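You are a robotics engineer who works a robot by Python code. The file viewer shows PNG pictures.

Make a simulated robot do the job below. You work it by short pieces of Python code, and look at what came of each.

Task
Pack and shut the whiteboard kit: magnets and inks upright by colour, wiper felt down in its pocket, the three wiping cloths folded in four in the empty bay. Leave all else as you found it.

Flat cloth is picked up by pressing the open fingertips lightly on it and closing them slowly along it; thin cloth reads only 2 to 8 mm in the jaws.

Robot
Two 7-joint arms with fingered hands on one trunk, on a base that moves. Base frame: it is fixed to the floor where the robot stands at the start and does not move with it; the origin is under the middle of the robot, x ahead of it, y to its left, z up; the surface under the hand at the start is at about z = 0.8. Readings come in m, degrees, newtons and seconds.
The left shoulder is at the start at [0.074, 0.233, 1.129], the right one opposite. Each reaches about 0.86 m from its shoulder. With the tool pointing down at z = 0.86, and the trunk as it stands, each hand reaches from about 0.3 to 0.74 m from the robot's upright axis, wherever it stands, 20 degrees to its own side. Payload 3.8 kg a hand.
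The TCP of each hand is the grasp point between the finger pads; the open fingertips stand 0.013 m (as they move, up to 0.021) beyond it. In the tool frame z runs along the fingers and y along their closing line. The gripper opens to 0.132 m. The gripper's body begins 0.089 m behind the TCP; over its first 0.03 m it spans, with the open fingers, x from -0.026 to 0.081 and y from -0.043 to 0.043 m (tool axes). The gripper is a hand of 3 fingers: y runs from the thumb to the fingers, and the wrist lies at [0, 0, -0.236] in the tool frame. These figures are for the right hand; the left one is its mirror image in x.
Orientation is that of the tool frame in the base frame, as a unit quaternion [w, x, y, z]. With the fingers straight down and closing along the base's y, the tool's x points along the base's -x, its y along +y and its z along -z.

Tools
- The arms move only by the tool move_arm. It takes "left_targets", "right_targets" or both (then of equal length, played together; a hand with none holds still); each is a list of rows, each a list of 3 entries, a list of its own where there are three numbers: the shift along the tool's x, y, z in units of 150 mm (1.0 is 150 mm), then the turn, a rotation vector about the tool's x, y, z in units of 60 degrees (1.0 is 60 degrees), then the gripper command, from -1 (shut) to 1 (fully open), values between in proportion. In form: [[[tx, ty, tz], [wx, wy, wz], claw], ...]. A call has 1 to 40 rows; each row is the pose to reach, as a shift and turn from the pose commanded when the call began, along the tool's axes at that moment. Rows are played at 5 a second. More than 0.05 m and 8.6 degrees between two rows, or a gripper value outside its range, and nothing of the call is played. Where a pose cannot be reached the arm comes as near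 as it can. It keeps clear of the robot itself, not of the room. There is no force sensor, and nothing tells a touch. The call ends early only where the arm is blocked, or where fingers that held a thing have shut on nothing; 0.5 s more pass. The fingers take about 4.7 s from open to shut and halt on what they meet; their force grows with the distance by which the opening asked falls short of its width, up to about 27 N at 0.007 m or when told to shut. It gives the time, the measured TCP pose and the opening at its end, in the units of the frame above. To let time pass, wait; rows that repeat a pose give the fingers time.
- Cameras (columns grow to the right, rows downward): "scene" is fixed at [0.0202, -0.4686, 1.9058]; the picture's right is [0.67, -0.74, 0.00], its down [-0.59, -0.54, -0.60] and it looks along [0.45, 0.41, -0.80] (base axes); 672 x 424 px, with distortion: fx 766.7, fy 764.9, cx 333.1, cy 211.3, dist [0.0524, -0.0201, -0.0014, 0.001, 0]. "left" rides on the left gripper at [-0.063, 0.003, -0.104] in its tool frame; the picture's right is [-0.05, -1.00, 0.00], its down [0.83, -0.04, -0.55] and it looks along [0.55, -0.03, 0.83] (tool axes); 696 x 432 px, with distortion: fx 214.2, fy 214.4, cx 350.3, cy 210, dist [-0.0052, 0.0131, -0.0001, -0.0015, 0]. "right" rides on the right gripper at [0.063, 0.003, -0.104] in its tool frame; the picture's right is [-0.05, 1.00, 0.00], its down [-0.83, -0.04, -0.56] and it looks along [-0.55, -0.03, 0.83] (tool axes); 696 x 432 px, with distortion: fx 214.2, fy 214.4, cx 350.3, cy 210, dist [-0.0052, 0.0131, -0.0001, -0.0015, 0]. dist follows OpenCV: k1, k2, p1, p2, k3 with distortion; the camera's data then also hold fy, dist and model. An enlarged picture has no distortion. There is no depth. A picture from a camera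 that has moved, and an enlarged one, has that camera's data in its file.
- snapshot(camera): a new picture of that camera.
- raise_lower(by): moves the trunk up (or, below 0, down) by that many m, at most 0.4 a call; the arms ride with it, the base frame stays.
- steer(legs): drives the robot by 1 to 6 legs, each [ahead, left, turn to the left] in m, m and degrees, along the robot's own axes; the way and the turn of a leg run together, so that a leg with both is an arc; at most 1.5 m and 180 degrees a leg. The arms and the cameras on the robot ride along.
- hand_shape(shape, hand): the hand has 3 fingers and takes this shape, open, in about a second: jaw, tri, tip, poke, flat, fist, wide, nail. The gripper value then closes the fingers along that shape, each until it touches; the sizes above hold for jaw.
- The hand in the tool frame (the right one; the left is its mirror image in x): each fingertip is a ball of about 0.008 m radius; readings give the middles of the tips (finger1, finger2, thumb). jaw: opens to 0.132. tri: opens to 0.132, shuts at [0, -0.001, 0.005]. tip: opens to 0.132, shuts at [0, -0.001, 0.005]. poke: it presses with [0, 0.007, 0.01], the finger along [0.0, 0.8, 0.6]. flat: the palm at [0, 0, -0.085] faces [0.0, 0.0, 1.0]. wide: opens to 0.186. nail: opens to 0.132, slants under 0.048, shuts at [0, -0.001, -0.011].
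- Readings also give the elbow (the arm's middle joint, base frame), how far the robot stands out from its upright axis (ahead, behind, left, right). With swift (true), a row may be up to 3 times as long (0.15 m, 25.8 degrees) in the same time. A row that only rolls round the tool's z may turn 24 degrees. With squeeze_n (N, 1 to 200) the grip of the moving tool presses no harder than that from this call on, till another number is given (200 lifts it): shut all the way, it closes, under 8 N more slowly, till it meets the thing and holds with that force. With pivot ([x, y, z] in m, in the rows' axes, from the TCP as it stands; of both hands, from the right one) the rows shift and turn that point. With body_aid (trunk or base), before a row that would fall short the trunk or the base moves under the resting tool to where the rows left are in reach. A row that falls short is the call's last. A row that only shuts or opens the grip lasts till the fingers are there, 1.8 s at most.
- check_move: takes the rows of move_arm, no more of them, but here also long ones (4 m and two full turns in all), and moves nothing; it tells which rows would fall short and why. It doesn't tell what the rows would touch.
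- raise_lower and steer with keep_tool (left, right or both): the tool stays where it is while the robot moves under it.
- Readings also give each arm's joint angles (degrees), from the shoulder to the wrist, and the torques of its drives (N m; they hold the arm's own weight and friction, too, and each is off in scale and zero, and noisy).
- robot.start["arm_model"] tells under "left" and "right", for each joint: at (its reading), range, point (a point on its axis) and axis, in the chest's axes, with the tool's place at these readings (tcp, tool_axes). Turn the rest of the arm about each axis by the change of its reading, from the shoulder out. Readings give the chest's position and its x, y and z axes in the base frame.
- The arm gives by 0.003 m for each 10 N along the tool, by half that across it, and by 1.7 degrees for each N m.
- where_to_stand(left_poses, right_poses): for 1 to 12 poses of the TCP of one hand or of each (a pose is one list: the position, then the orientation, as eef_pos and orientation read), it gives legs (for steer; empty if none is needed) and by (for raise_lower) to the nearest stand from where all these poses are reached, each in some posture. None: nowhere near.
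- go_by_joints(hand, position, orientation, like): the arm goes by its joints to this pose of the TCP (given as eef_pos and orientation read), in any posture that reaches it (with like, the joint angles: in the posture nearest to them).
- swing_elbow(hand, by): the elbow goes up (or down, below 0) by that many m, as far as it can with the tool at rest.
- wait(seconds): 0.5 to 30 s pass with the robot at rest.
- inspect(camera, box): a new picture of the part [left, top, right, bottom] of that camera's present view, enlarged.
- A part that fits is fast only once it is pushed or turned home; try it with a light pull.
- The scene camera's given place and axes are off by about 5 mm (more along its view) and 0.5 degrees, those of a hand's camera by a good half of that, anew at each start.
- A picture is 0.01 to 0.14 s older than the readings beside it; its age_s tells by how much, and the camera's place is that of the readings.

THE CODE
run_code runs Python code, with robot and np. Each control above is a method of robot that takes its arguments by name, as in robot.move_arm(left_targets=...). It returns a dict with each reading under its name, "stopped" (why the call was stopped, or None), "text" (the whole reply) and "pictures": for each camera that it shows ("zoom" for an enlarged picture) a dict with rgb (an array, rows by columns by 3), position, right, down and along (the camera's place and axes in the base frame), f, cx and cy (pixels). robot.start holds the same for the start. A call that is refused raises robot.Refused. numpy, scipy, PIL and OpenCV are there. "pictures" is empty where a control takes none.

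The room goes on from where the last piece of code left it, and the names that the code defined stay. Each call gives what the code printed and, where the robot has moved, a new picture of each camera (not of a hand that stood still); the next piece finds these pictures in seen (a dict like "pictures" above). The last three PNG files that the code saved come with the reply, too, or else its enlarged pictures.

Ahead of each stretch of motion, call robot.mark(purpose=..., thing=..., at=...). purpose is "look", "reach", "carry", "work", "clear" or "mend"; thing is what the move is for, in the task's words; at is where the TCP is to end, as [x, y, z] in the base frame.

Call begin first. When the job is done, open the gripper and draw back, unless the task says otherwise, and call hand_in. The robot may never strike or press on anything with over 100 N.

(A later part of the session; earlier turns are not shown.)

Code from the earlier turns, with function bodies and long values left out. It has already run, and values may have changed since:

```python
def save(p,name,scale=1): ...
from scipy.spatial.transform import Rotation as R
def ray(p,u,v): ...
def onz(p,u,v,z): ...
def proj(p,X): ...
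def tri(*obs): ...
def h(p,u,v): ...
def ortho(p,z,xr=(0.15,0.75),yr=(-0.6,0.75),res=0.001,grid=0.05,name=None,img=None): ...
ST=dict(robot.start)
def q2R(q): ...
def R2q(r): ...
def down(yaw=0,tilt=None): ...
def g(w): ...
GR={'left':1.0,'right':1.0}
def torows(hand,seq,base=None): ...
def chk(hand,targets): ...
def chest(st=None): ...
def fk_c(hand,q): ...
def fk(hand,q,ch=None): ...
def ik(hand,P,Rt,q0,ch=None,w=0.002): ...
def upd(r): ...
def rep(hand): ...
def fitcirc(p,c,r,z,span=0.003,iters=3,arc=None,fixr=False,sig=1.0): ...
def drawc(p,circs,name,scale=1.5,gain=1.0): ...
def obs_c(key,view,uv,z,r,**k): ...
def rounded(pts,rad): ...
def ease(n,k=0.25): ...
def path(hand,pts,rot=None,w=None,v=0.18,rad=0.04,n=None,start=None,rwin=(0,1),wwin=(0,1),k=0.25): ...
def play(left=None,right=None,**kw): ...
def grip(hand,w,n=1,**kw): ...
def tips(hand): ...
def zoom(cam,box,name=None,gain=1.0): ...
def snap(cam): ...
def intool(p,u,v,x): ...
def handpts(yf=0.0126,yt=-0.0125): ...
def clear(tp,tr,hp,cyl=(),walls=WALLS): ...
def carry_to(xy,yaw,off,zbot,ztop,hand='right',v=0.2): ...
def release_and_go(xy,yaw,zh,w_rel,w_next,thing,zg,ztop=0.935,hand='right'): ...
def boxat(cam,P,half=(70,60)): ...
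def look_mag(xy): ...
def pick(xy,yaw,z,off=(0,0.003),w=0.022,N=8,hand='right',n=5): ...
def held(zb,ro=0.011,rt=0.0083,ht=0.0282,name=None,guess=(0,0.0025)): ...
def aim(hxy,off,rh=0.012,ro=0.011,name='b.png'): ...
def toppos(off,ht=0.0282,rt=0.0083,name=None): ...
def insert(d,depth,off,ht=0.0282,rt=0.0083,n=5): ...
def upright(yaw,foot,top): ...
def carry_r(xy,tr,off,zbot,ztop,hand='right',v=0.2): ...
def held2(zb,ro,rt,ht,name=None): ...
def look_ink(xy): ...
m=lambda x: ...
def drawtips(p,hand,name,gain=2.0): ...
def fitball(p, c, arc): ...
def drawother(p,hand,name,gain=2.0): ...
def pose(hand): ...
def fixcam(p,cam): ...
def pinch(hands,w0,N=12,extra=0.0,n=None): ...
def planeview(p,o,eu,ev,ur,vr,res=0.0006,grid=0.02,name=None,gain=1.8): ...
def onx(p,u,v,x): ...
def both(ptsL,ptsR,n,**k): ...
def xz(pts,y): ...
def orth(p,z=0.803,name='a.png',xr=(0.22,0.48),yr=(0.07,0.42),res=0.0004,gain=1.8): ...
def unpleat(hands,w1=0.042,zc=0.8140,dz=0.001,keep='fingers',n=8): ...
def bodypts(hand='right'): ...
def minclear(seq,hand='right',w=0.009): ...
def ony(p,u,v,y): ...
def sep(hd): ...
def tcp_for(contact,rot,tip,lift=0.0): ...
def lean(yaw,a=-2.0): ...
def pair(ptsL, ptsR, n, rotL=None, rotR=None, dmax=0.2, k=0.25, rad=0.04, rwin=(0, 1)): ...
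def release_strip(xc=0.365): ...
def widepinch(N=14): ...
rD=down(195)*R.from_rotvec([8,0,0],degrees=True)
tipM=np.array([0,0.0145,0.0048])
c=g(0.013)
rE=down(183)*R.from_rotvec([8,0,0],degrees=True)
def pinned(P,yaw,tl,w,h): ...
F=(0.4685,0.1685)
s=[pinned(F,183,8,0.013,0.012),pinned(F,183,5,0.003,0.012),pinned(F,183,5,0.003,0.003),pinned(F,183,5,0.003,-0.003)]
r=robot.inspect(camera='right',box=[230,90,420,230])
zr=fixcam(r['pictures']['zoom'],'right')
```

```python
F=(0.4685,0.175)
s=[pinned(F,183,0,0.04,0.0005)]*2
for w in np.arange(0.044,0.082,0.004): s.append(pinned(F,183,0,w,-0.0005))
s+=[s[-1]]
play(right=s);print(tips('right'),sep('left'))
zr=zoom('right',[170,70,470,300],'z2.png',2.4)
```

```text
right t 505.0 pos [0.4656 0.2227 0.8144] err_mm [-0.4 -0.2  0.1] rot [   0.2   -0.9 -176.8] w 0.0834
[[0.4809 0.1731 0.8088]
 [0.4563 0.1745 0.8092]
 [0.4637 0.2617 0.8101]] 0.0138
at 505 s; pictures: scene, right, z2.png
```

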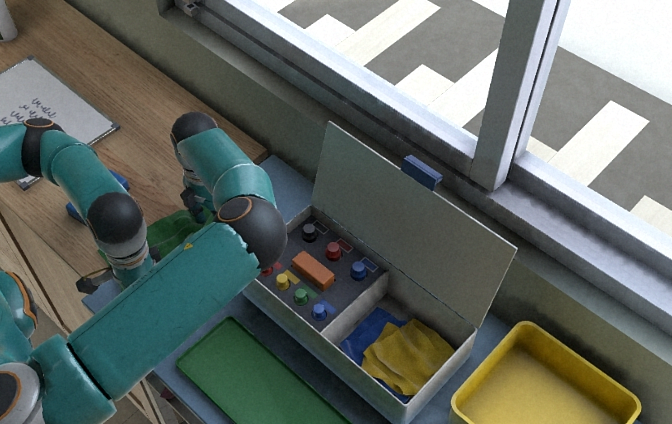

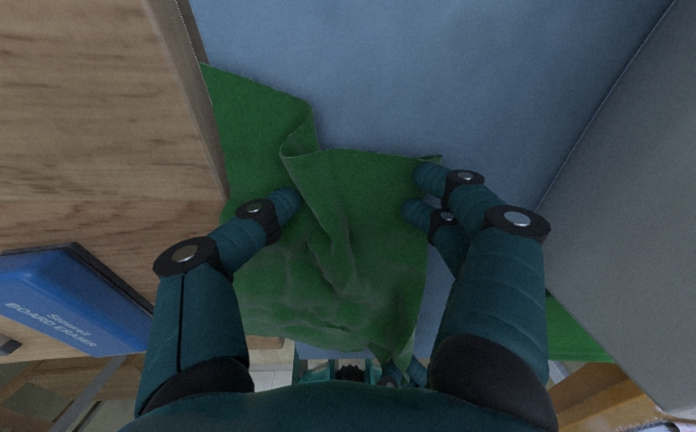

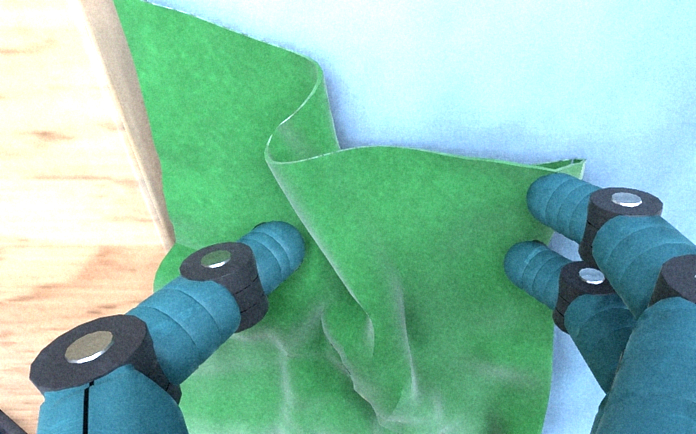

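```python
zr=zoom('right',[180,45,460,235],'z2.png',2.4)
orth(zr,name='b.png',xr=(0.40,0.58),yr=(0.14,0.32),res=0.00025,gain=2.4,z=0.804)
pl=snap('left');orth(pl,name='a.png',xr=(0.22,0.56),yr=(0.12,0.40),res=0.0005,gain=1.9)
```

```text
at 506 s; pictures: z2.png, b.png, a.png
```

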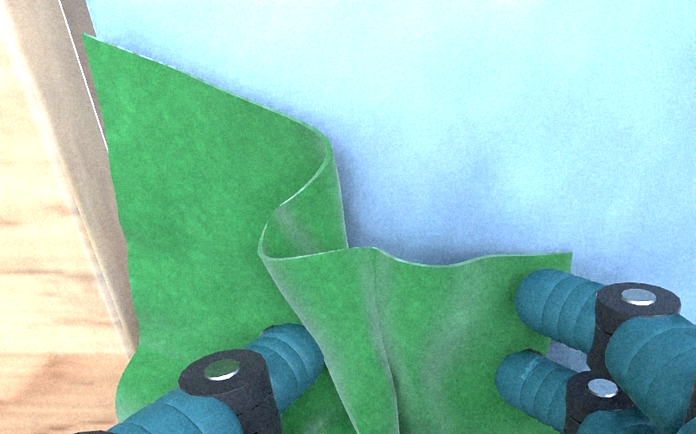

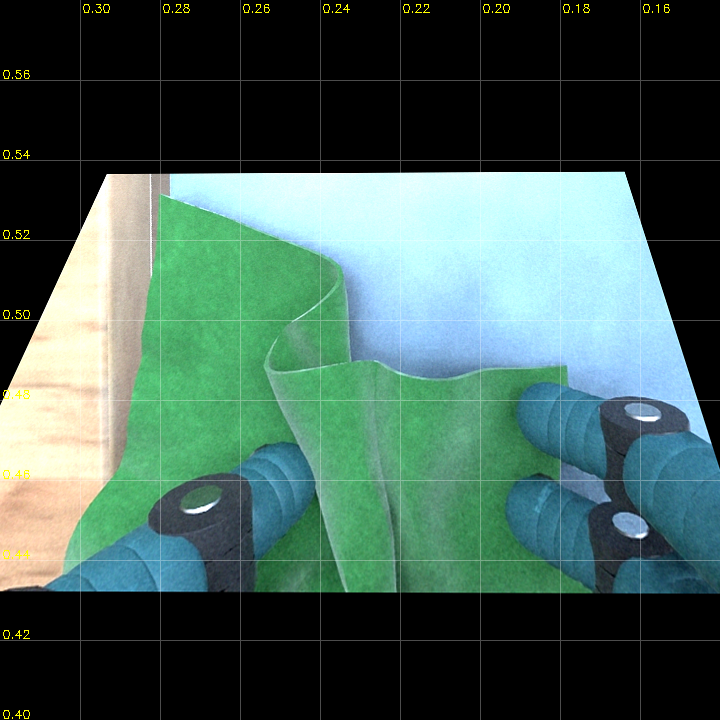

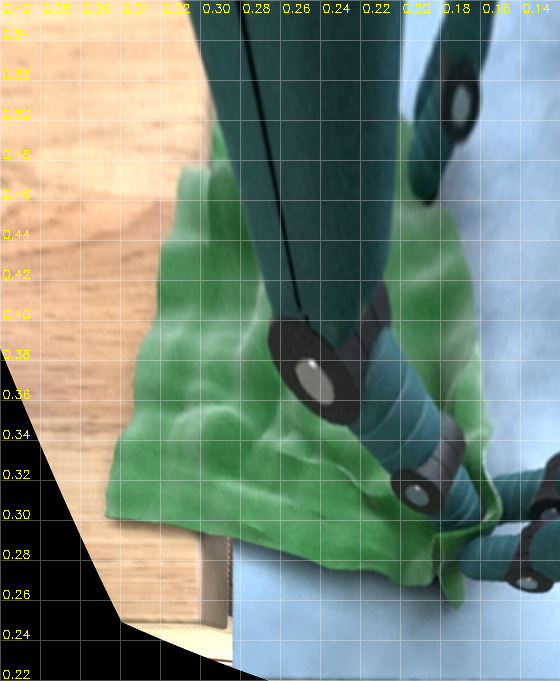

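```python
upd(robot.wait(seconds=0.5));rep('right');print(tips('right'),ST['right_fingertips'],GR['right'],ST['right_joint torques'])
zr=zoom('right',[180,45,460,235],'z2.png',2.4)
```

```text
right t 506.3 pos [0.4657 0.2227 0.8144] rot [   0.4   -0.7 -176.8] w 0.0479 q [115.6, 32.6, -97.9, 82.0, -79.9, 69.2, -22.0]
[[0.4789 0.1876 0.8093]
 [0.4556 0.1896 0.8097]
 [0.4637 0.2518 0.8106]] [[0.0112, 0.0357, 0.0054], [-0.012, 0.0324, 0.0049], [-0.0004, -0.0292, 0.0036]] 0.2121212121212126 [12.91, 2.7, 3.73, 0.42, 0.36, -1.16, -0.02]
at 506 s; pictures: scene, right, z2.png
```

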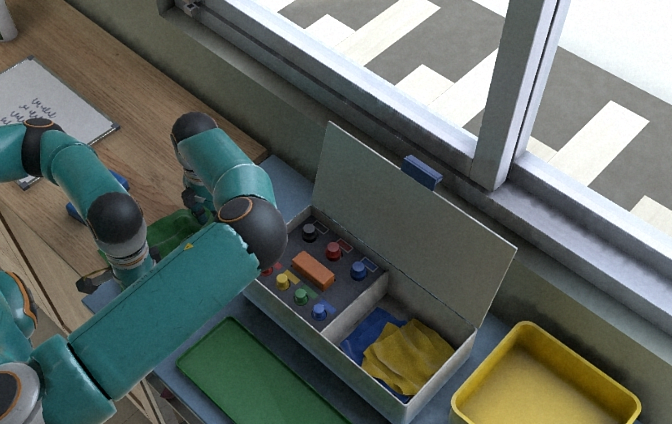

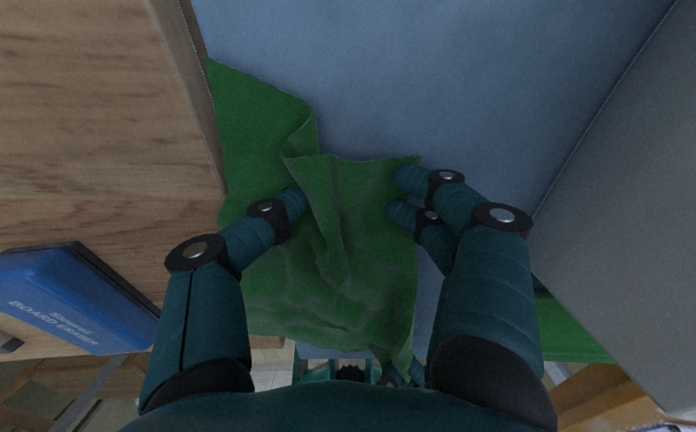

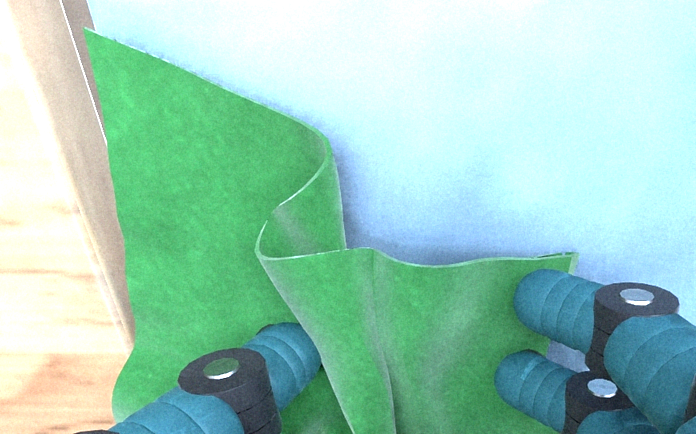

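```python
robot.mark(purpose='reach',thing='green wiping cloth',at=[0.468,0.213,0.813])
p0,r0=pose('right')
s=[(p0+[0,0.002,0.008],r0,g(0.05)),(p0+[0,0.003,0.025],r0,g(0.048))]
s+=path('right',[(0.468,0.213,0.852)],rot=down(185),w=0.035,start=s[-1],n=3)
play(right=s)
zr1=zoom('right',[200,45,450,235],'z2.png',2.4)
orth(zr1,name='b.png',xr=(0.42,0.56),yr=(0.15,0.31),res=0.00022,gain=2.4,z=0.804)
```

```text
right t 507.8 pos [0.4675 0.2143 0.847 ] err_mm [-0.5  1.3 -5. ] rot [  -0.5    0.7 -175.4] w 0.0349
at 508 s; pictures: scene, right, z2.png, b.png
```

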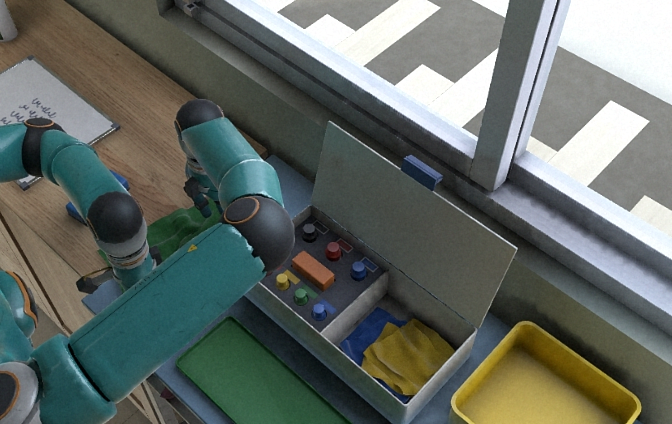

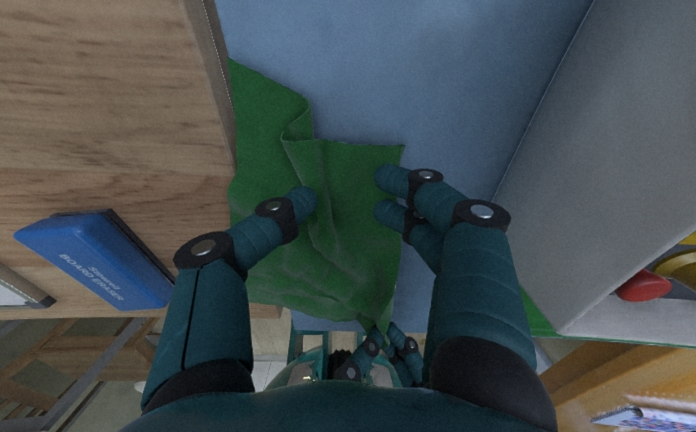

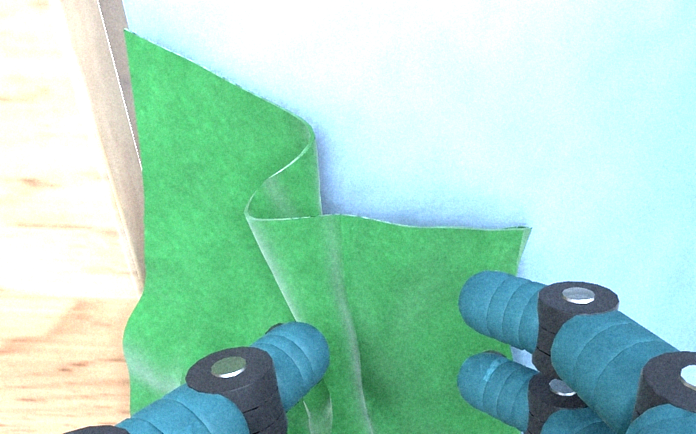

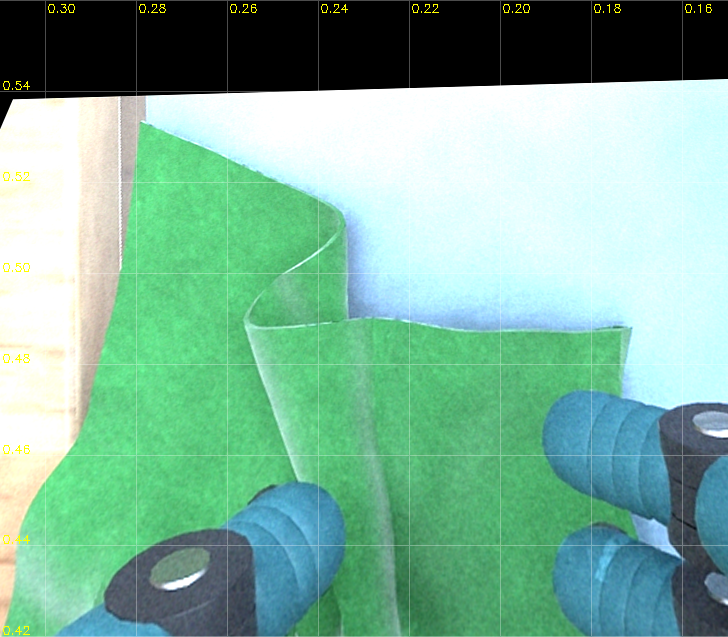

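```python
play(right=path('right',[(0.468,0.216,0.832),(0.468,0.216,0.8122)],rot=down(181),w=0.036,n=4,rad=0.005))
print(tips('right'))
pinch('right',0.036,N=12,extra=0.001,n=7)
print(sep('right'))
zr=zoom('right',[220,90,450,270],'z1.png',2.4)
robot.mark(purpose='work',thing='green wiping cloth',at=[0.466,0.21,0.86])
play(right=path('right',[(0.466,0.214,0.845)],n=3))
print(sep('right'),sep('left'))
zr=zoom('right',[220,70,450,270],'z2.png',2.4)
```

```text
right t 509.1 pos [0.4682 0.2159 0.8158] err_mm [ 0.2 -0.1  3.6] rot [   0.4    0.  -178.7] w 0.0353
[[0.4813 0.1916 0.8107]
 [0.4572 0.1905 0.8113]
 [0.4678 0.243  0.8112]]
right t 511.4 pos [0.4678 0.216  0.8136] err_mm [-0.4  0.1 -1.2] rot [   0.2    0.  -178.7] w 0.0118
right [[0.0126, 0.0098, 0.0023], [-0.0125, 0.0102, 0.0032], [-0.0003, -0.0075, 0.0008]] [15.19, 3.81, 3.69, -0.16, 0.12, -0.25, -0.08]
0.0176
right t 512.6 pos [0.4656 0.2137 0.8422] err_mm [-0.4 -0.3 -2.8] rot [   0.     0.2 -178.9] w 0.0074
0.0184 0.0138
at 513 s; pictures: scene, right, z1.png, z2.png
```

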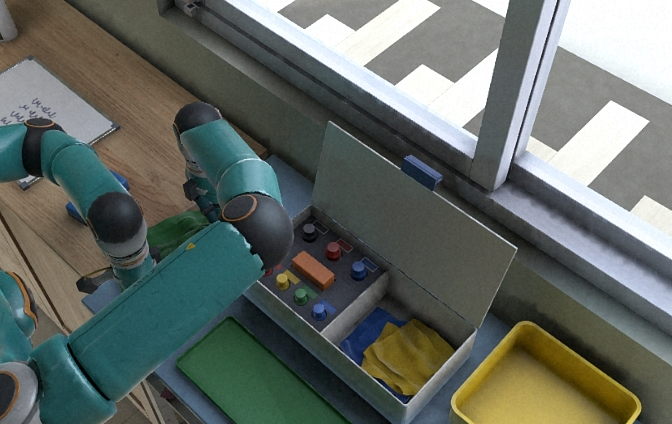

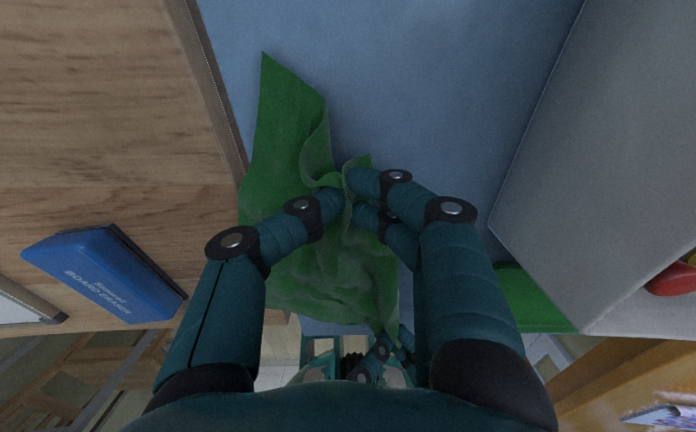

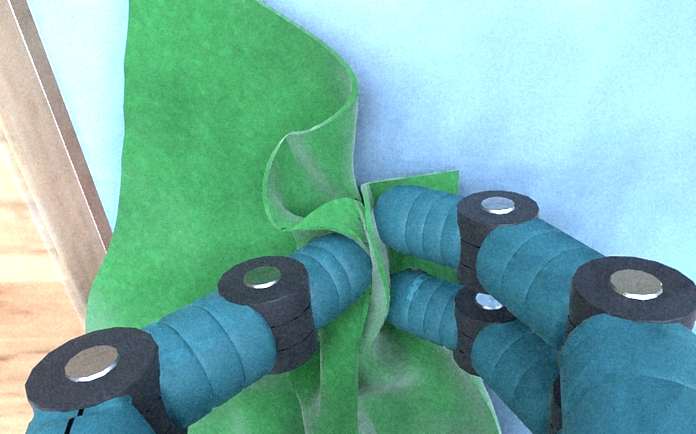

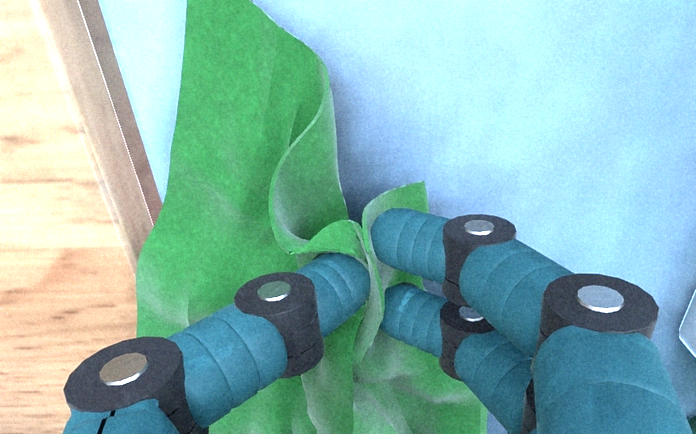

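```python
zr=zoom('right',[305,140,395,215],'z2.png',2.6)
zl=zoom('left',[330,230,450,360],'z1.png',2.2)
```

```text
at 513 s; pictures: z2.png, z1.png
```

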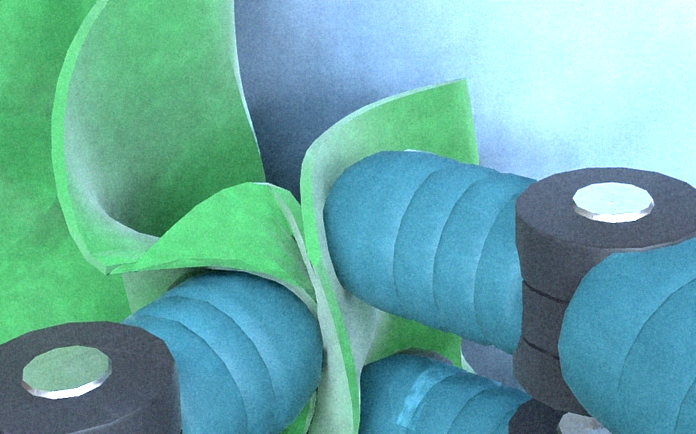

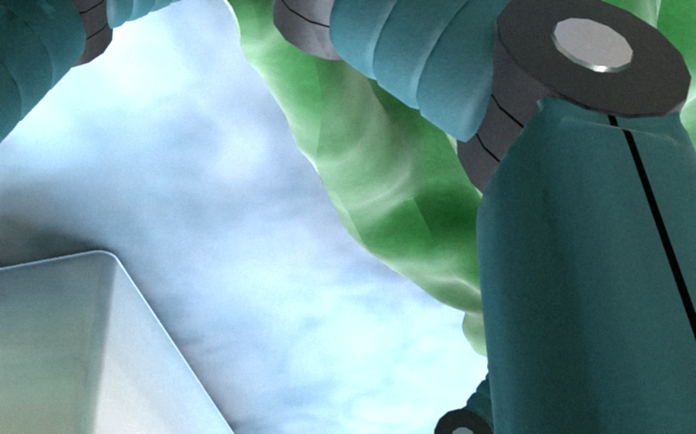

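```python
both([(0.282,0.175,0.86)],[(0.464,0.21,0.915)],n=5)
print(sep('right'),sep('left'))
zr=zoom('right',[260,80,430,240],'z2.png',2.5)
zs=zoom('scene',[130,180,250,290],'z3.png',1.9)
```

```text
left t 514.2 pos [0.2837 0.1752 0.8589] err_mm [ 1.7  0.2 -1.1] rot [  0.2   0.3 158.5] w 0.0033
right t 514.2 pos [0.4644 0.2102 0.9153] err_mm [0.4 0.2 0.3] rot [   0.     0.2 -178.9] w 0.0047
0.0176 0.0138
at 514 s; pictures: scene, right, left, z2.png, z3.png
```

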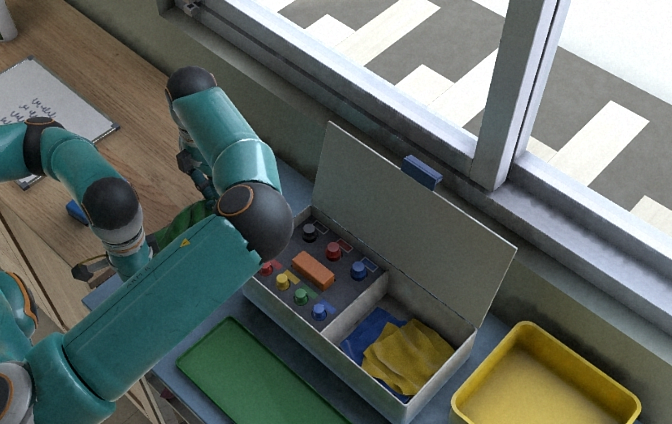

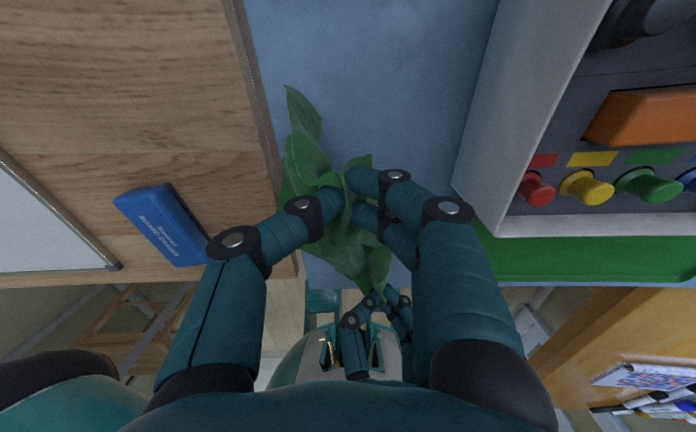

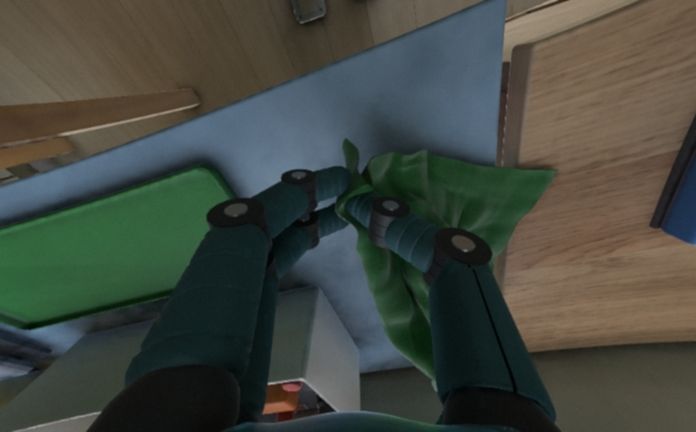

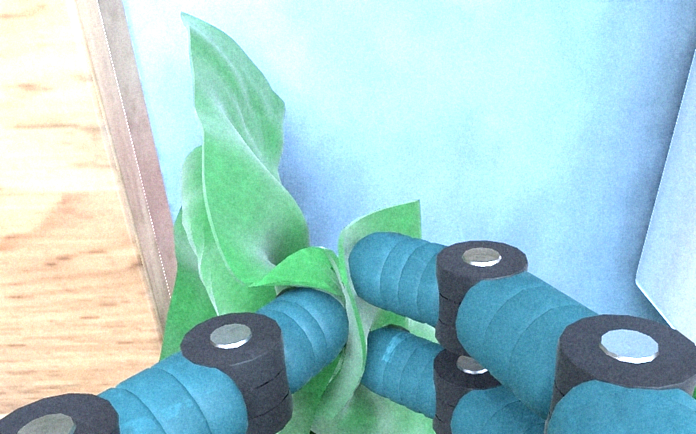

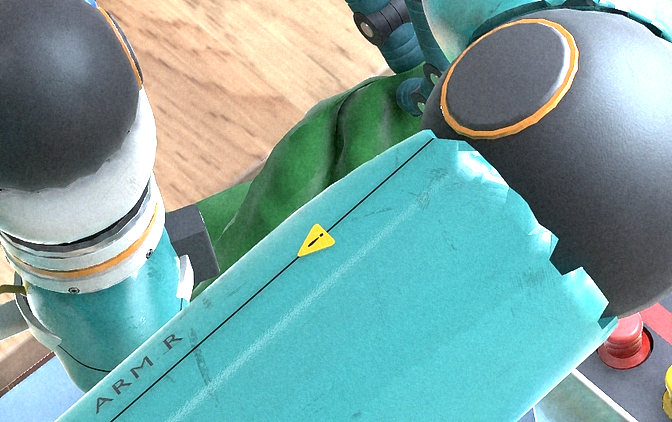

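```python
robot.mark(purpose='work',thing='green wiping cloth',at=[0.45,0.15,1.0])
pair([(0.30,0.235,0.97),(0.37,0.315,1.03),(0.45,0.338,1.03)],[(0.462,0.175,0.97),(0.46,0.155,1.0),(0.45,0.15,1.0)],n=18,rotL=down(90),rotR=down(90),rad=0.03)
print(sep('left'),sep('right'))
zr=zoom('right',[250,70,450,250],'z2.png',2.3)
zl=zoom('left',[250,70,450,400],'z1.png',1.9)
zs=zoom('scene',[100,90,270,260],'z3.png',1.7)
```

```text
spacing [0.167 0.191]
left t 518.0 pos [0.4467 0.339  1.0317] err_mm [-3.3  1.   1.7] rot [ 0.1 -0.8 90.6] w 0.0032
right t 518.0 pos [0.4501 0.1496 0.9996] err_mm [ 0.1 -0.4 -0.4] rot [ 0.3  0.1 90.3] w 0.0039
0.0138 0.0157
at 519 s; pictures: scene, right, left, z2.png, z1.png, z3.png
```

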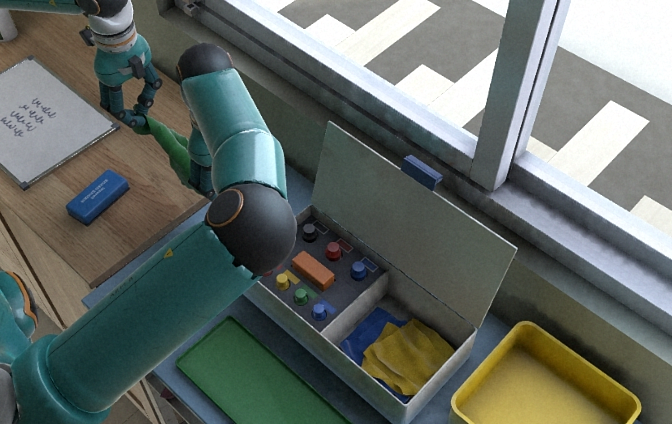

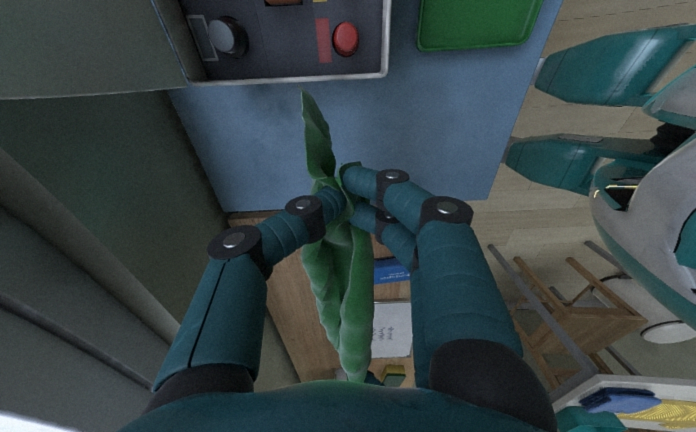

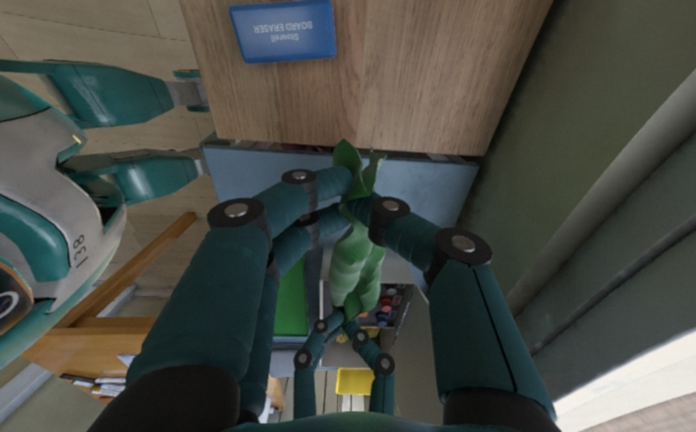

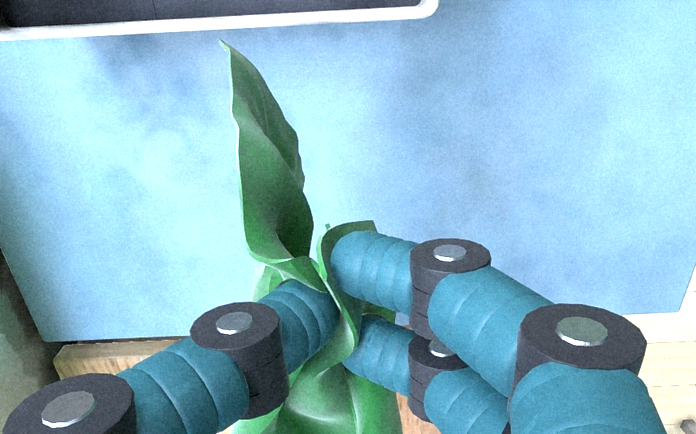

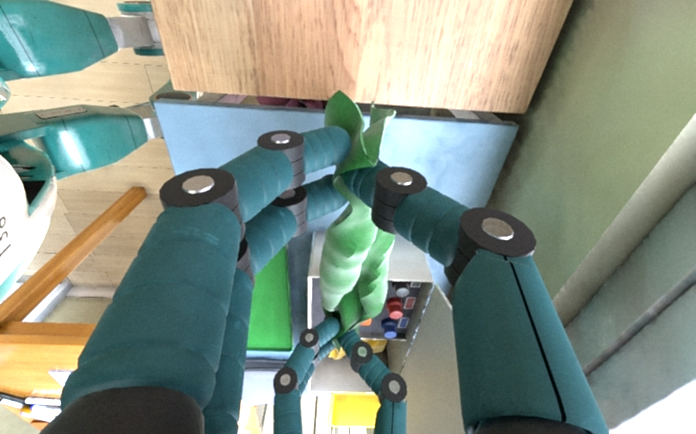

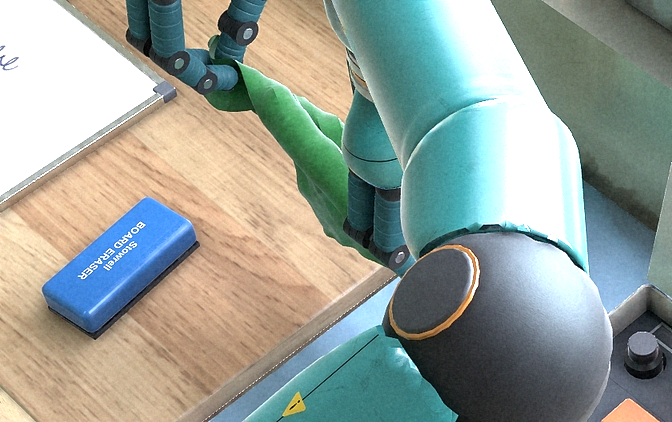

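```python
robot.mark(purpose='mend',thing='green wiping cloth',at=[0.39,0.152,0.832])
pair([(0.53,0.337,1.03),(0.515,0.337,0.985),(0.35,0.337,0.865),(0.315,0.337,0.833)],[(0.53,0.152,0.955),(0.515,0.152,0.91),(0.405,0.152,0.84),(0.39,0.152,0.831)],n=18,rad=0.015,dmax=0.203)
print(sep('left'),sep('right'))
pl=snap('left');pr=snap('right')
orth(pl,name='a.png',xr=(0.28,0.58),yr=(0.07,0.40),res=0.0005,gain=1.9)
orth(pr,name='b.png',xr=(0.28,0.58),yr=(0.07,0.40),res=0.0005,gain=2.2)
```

```text
spacing [0.192 0.2  ]
left t 522.9 pos [0.3137 0.3353 0.8342] err_mm [-1.3 -1.7  1.2] rot [-0.1 -0.3 90.5] w 0.0032
right t 522.9 pos [0.3903 0.1516 0.8309] err_mm [ 0.3 -0.4 -0.1] rot [ 0.3  0.1 90.5] w 0.0038
0.0138 0.0157
at 523 s; pictures: scene, right, left, a.png, b.png
```

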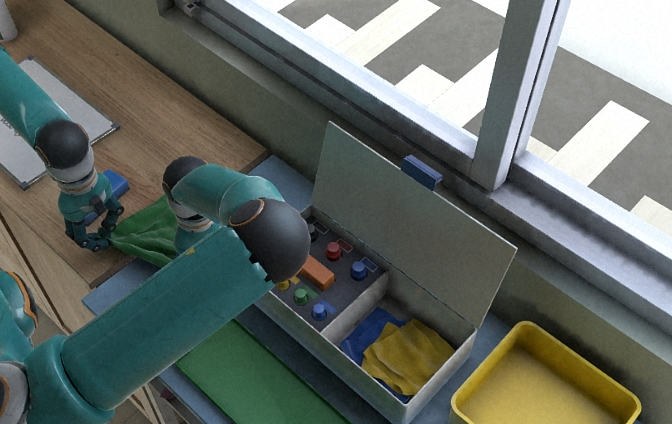

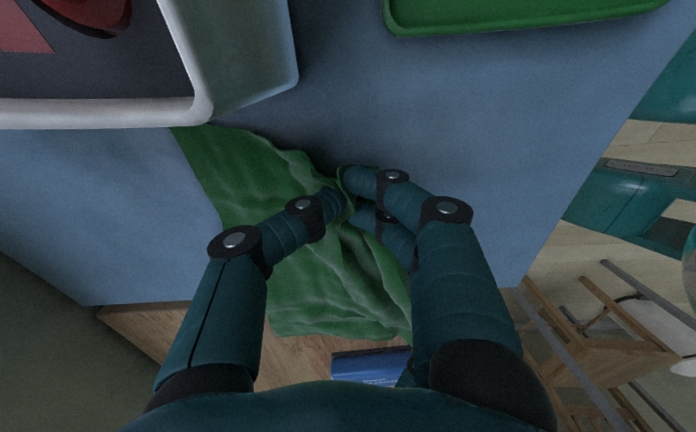

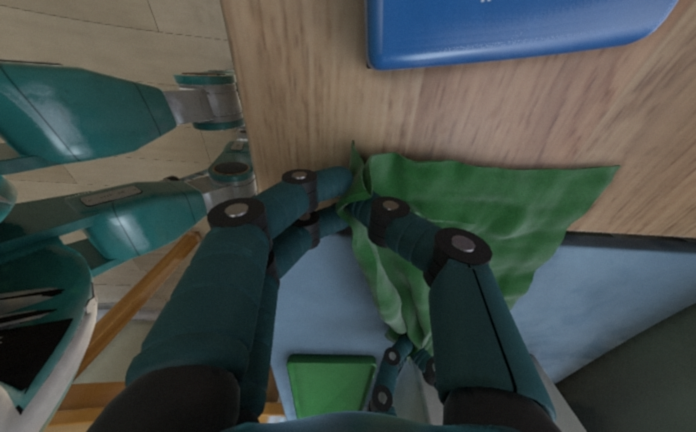

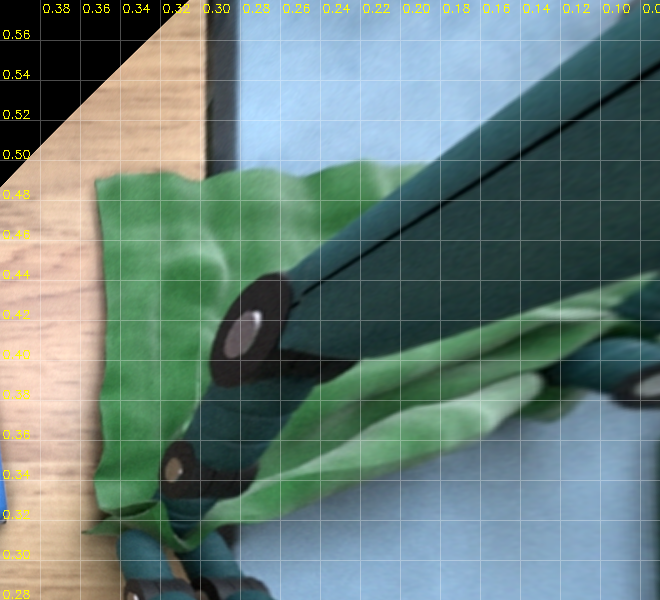

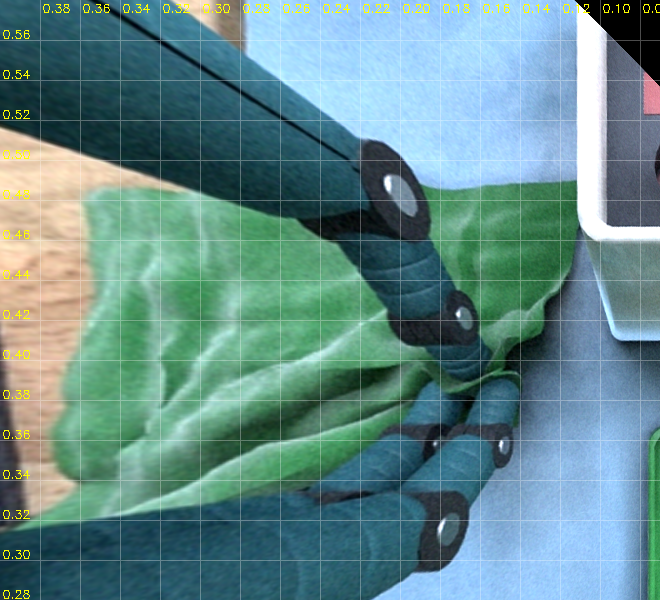

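```python
pair([(0.30,0.358,0.834),(0.27,0.366,0.834)],[(0.376,0.176,0.831),(0.346,0.184,0.831)],n=6,rad=0.01,dmax=0.203)
robot.mark(purpose='reach',thing='green wiping cloth',at=[0.41,0.145,0.811])
seq={}
for hd,x,y in(('left',0.41,0.35),('right',0.41,0.148)):
    p0,r0=pose(hd)
    s=[(p0+[-0.004,0,0],r0,g(0.02)),(p0+[-0.012,0,0.003],r0,g(0.028)),(p0+[-0.022,0,0.014],r0,g(0.03))]
    s+=path(hd,[p0+[-0.02,0,0.05],(x,y,0.875)],rot=lean(90,-1.5),w=0.042,start=s[-1],rad=0.02,n=7)
    seq[hd]=s
play(**seq)
pl=snap('left');pr=snap('right')
orth(pl,name='a.png',xr=(0.24,0.52),yr=(0.08,0.42),res=0.0005,gain=1.9)
orth(pr,name='b.png',xr=(0.24,0.52),yr=(0.08,0.42),res=0.0005,gain=2.2)
```

```text
spacing [0.197 0.199]
left t 524.6 pos [0.2707 0.3666 0.8343] err_mm [0.7 0.6 0.3] rot [-0.1 -0.1 90.5] w 0.0032
right t 524.6 pos [0.347  0.1849 0.8307] err_mm [ 1.   0.9 -0.3] rot [ 0.3 -0.  90.4] w 0.0038
left t 525.8 pos [0.2542 0.3663 0.8418] err_mm [-155.8   16.3  -33.2] rot [ 0.3 -0.3 90.5] w 0.0279
right t 525.8 pos [0.3238 0.1844 0.8448] err_mm [-86.2  36.4 -30.2] rot [ 0.4 -0.  90.4] w 0.0291
at 526 s; pictures: scene, right, left, a.png, b.png
```

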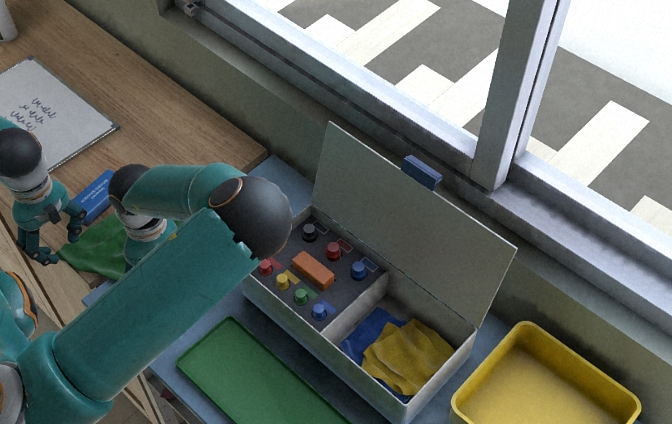

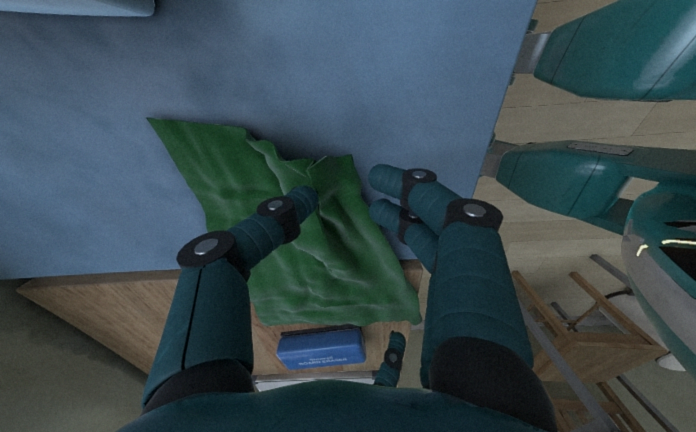

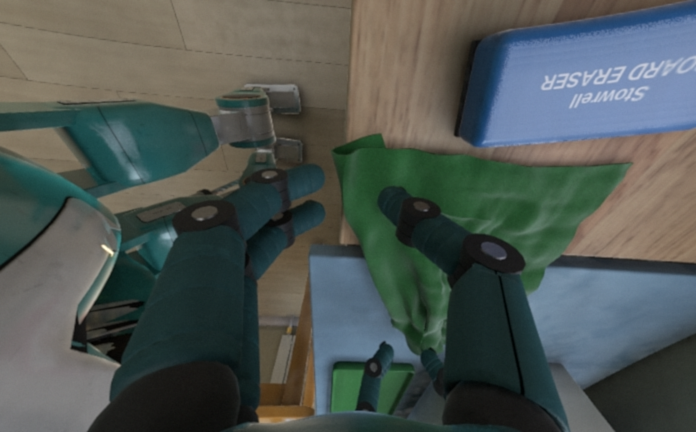

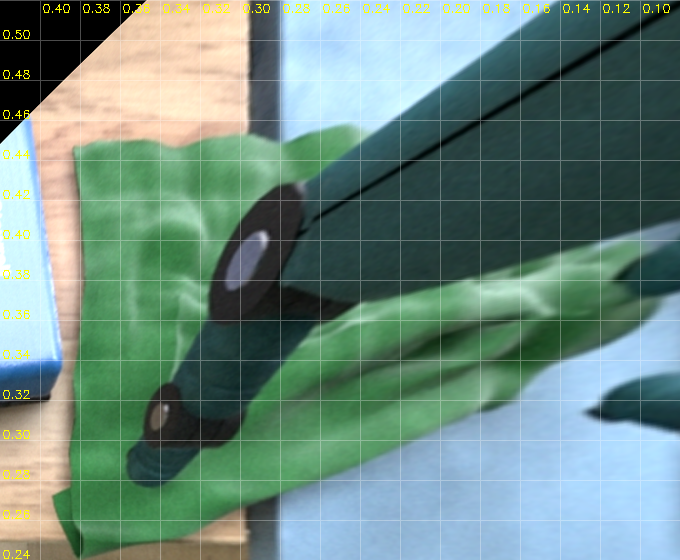

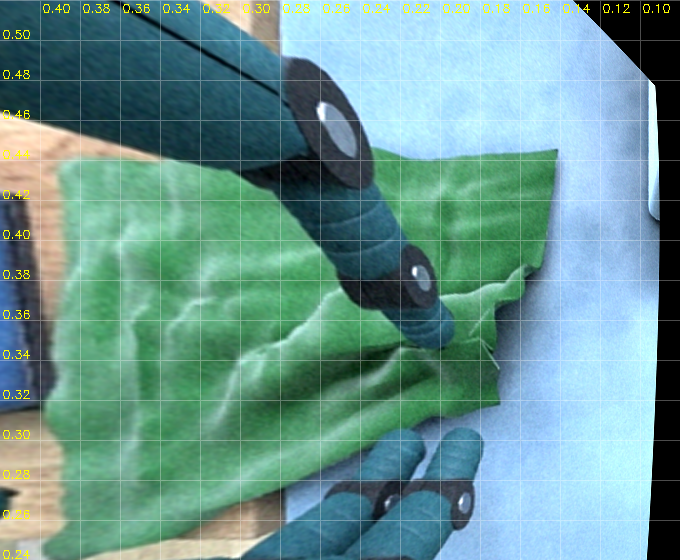

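```python
print(ST.get('text','')[:400] if 'text' in ST else ST.keys())
pL,_=pose('left');pR,_=pose('right')
sL=path('left',[pL+[0.02,0,0.035],(0.40,0.362,0.875),(0.407,0.362,0.855)],rot=lean(90,-1.5),w=0.041,rad=0.02,n=9)
sR=path('right',[pR+[0.005,0,0.035],(0.405,0.168,0.875),(0.409,0.167,0.855)],rot=lean(84,-1.5),w=0.039,rad=0.02,n=9)
r=play(left=sL,right=sR);print(r['text'][:200])
zl=zoom('left',[230,80,480,260],'z1.png',1.9);zr=zoom('right',[220,80,470,260],'z2.png',2.2)
print([onz(zl,u,v,0.802).round(3) for u,v in()])
orth(zr,name='b.png',xr=(0.34,0.47),yr=(0.12,0.23),res=0.0002,gain=2.2,z=0.802)
```

```text
time: 0.0
left_eef_pos: [0.5033, 0.1296, 1.074]
left_orientation: [-0.003, 0.004, 1.0, 0.003]
left_width: 0.1319
left_shape: jaw
left_fingertips: [[-0.0112, 0.0741, 0.0048], [0.0124, 0.0739, 0.0053], [0.0003, -0.0745, 0.004]]
left_joint angles: [125.1, 58.8, -73.3, 90.6, -70.0, 101.8, -28.2]
left_joint torques: [14.69, 3.02, 5.95, -1.58, -0.09, -0.04, 0.04]
left_elbow: [0.3451, 0.3719, 1.2419]
rig
left t 528.0 pos [0.4073 0.3615 0.8553] err_mm [ 0.3 -0.5  0.3] rot [ 1.1  1.3 89.8] w 0.0397
right t 528.0 pos [0.41   0.1667 0.8548] err_mm [ 1.  -0.3 -0.2] rot [ 1.   1.1 83.8] w 0.0391
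time: 528.0
left_eef_pos: [0.4013, 0.3625, 0.8543]
left_orientation: [-0.01, -0.706, 0.708, 0.009]
left_width: 0.0397
left_shape: jaw
left_fingertips: [[-0.0122, 0.0289, 0.0058], [0.0123, 0.0293, 0.00
[]
at 528 s; pictures: scene, right, left, z1.png, z2.png, b.png
```

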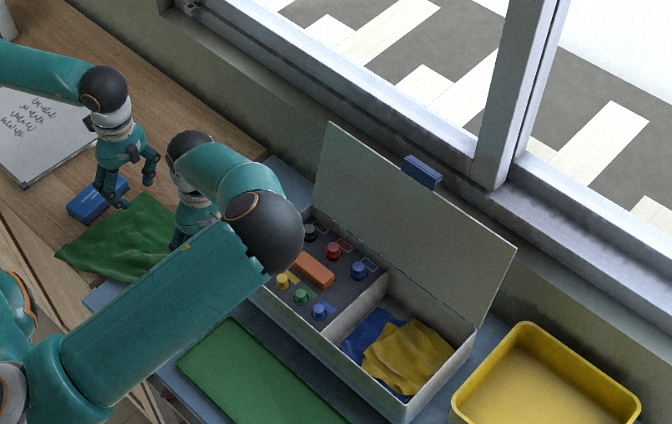

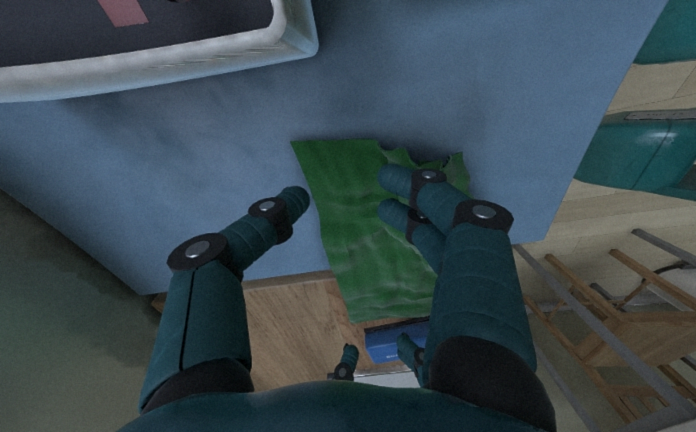

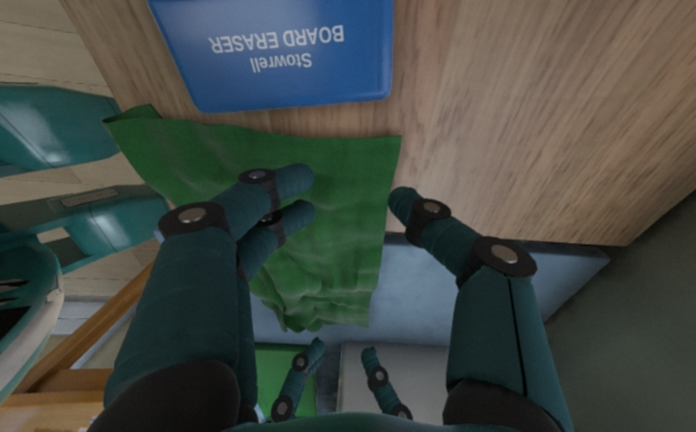

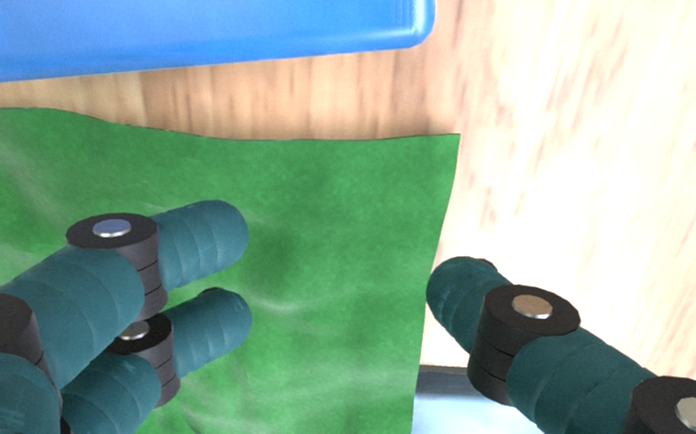

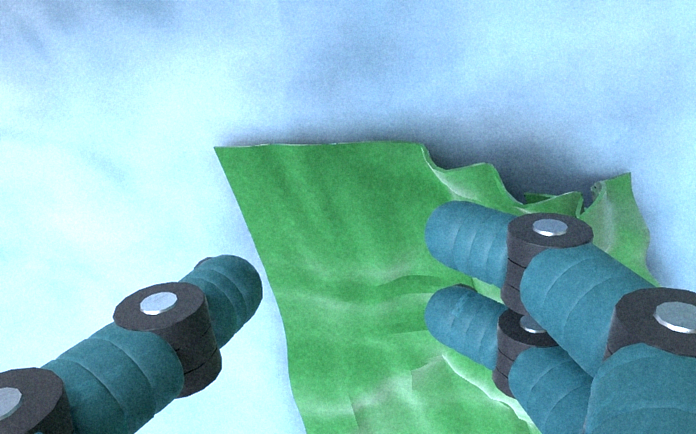

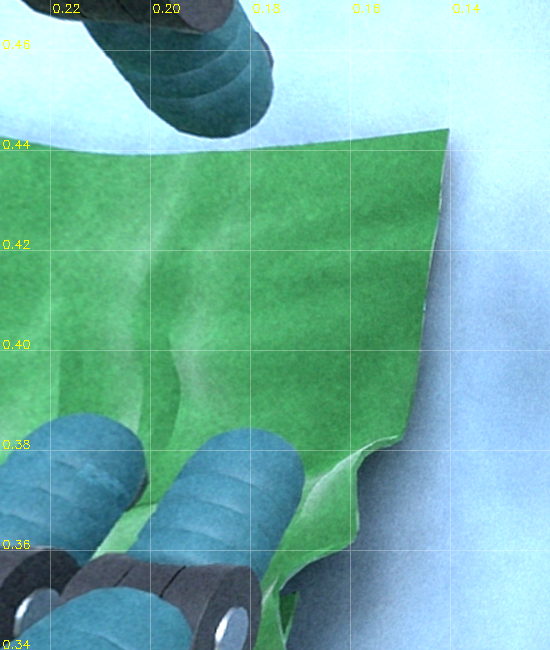

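```python
cL=onz(zl,460,134,0.802);print(cL,onz(zl,250,138,0.802),onz(zl,440,240,0.802))
PL=(cL[0]-0.039,cL[1]-0.0225)
both([(PL[0],PL[1],0.835),(PL[0],PL[1],0.8112)],[(0.405,0.1655,0.835),(0.405,0.1655,0.8112)],n=4,wL=0.04,wR=0.04,rad=0.01,rotL=lean(89,-1.5),rotR=lean(83,-1.5))
print(tips('left'),tips('right'))
pinch(['left','right'],0.04,N=12,extra=0.0008,n=8)
print(sep('left'),sep('right'))
zr=zoom('right',[230,110,470,280],'z2.png',2.2)
zl=zoom('left',[230,110,470,280],'z1.png',1.9)
```

```text
[0.4418 0.3843 0.802 ] [0.3797 0.3796 0.802 ] [0.4415 0.3499 0.802 ]
left t 529.2 pos [0.4036 0.3619 0.8142] err_mm [0.8 0.1 3. ] rot [ 0.8  0.9 89.2] w 0.0403
right t 529.2 pos [0.4054 0.1657 0.815 ] err_mm [0.4 0.2 3.8] rot [ 0.6  0.8 82.9] w 0.0394
[[0.3742 0.3747 0.8101]
 [0.374  0.35   0.8089]
 [0.4316 0.3613 0.8095]] [[0.3767 0.1569 0.8108]
 [0.3792 0.181  0.8098]
 [0.4341 0.1615 0.8105]]
left t 532.7 pos [0.4028 0.3621 0.8122] err_mm [-0.8  0.2 -1.2] rot [ 1.1  1.3 89.2] w 0.0083
right t 532.7 pos [0.405  0.1661 0.8126] err_mm [-0.4  0.4 -1.6] rot [ 1.   0.9 83. ] w 0.0069
left [[-0.0117, 0.009, 0.0049], [0.0107, 0.0091, 0.0035], [0.0, -0.007, 0.0008]] [11.83, 5.18, 4.78, 0.45, -0.14, -0.07, 0.08]
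right [[0.0123, 0.0055, 0.0015], [-0.0118, 0.0068, 0.0031], [0.0002, -0.0057, 0.0009]] [14.66, 3.71, 3.95, -0.06, 0.26, 0.08, -0.03]
0.0164 0.0119
at 533 s; pictures: scene, right, left, z2.png, z1.png
```

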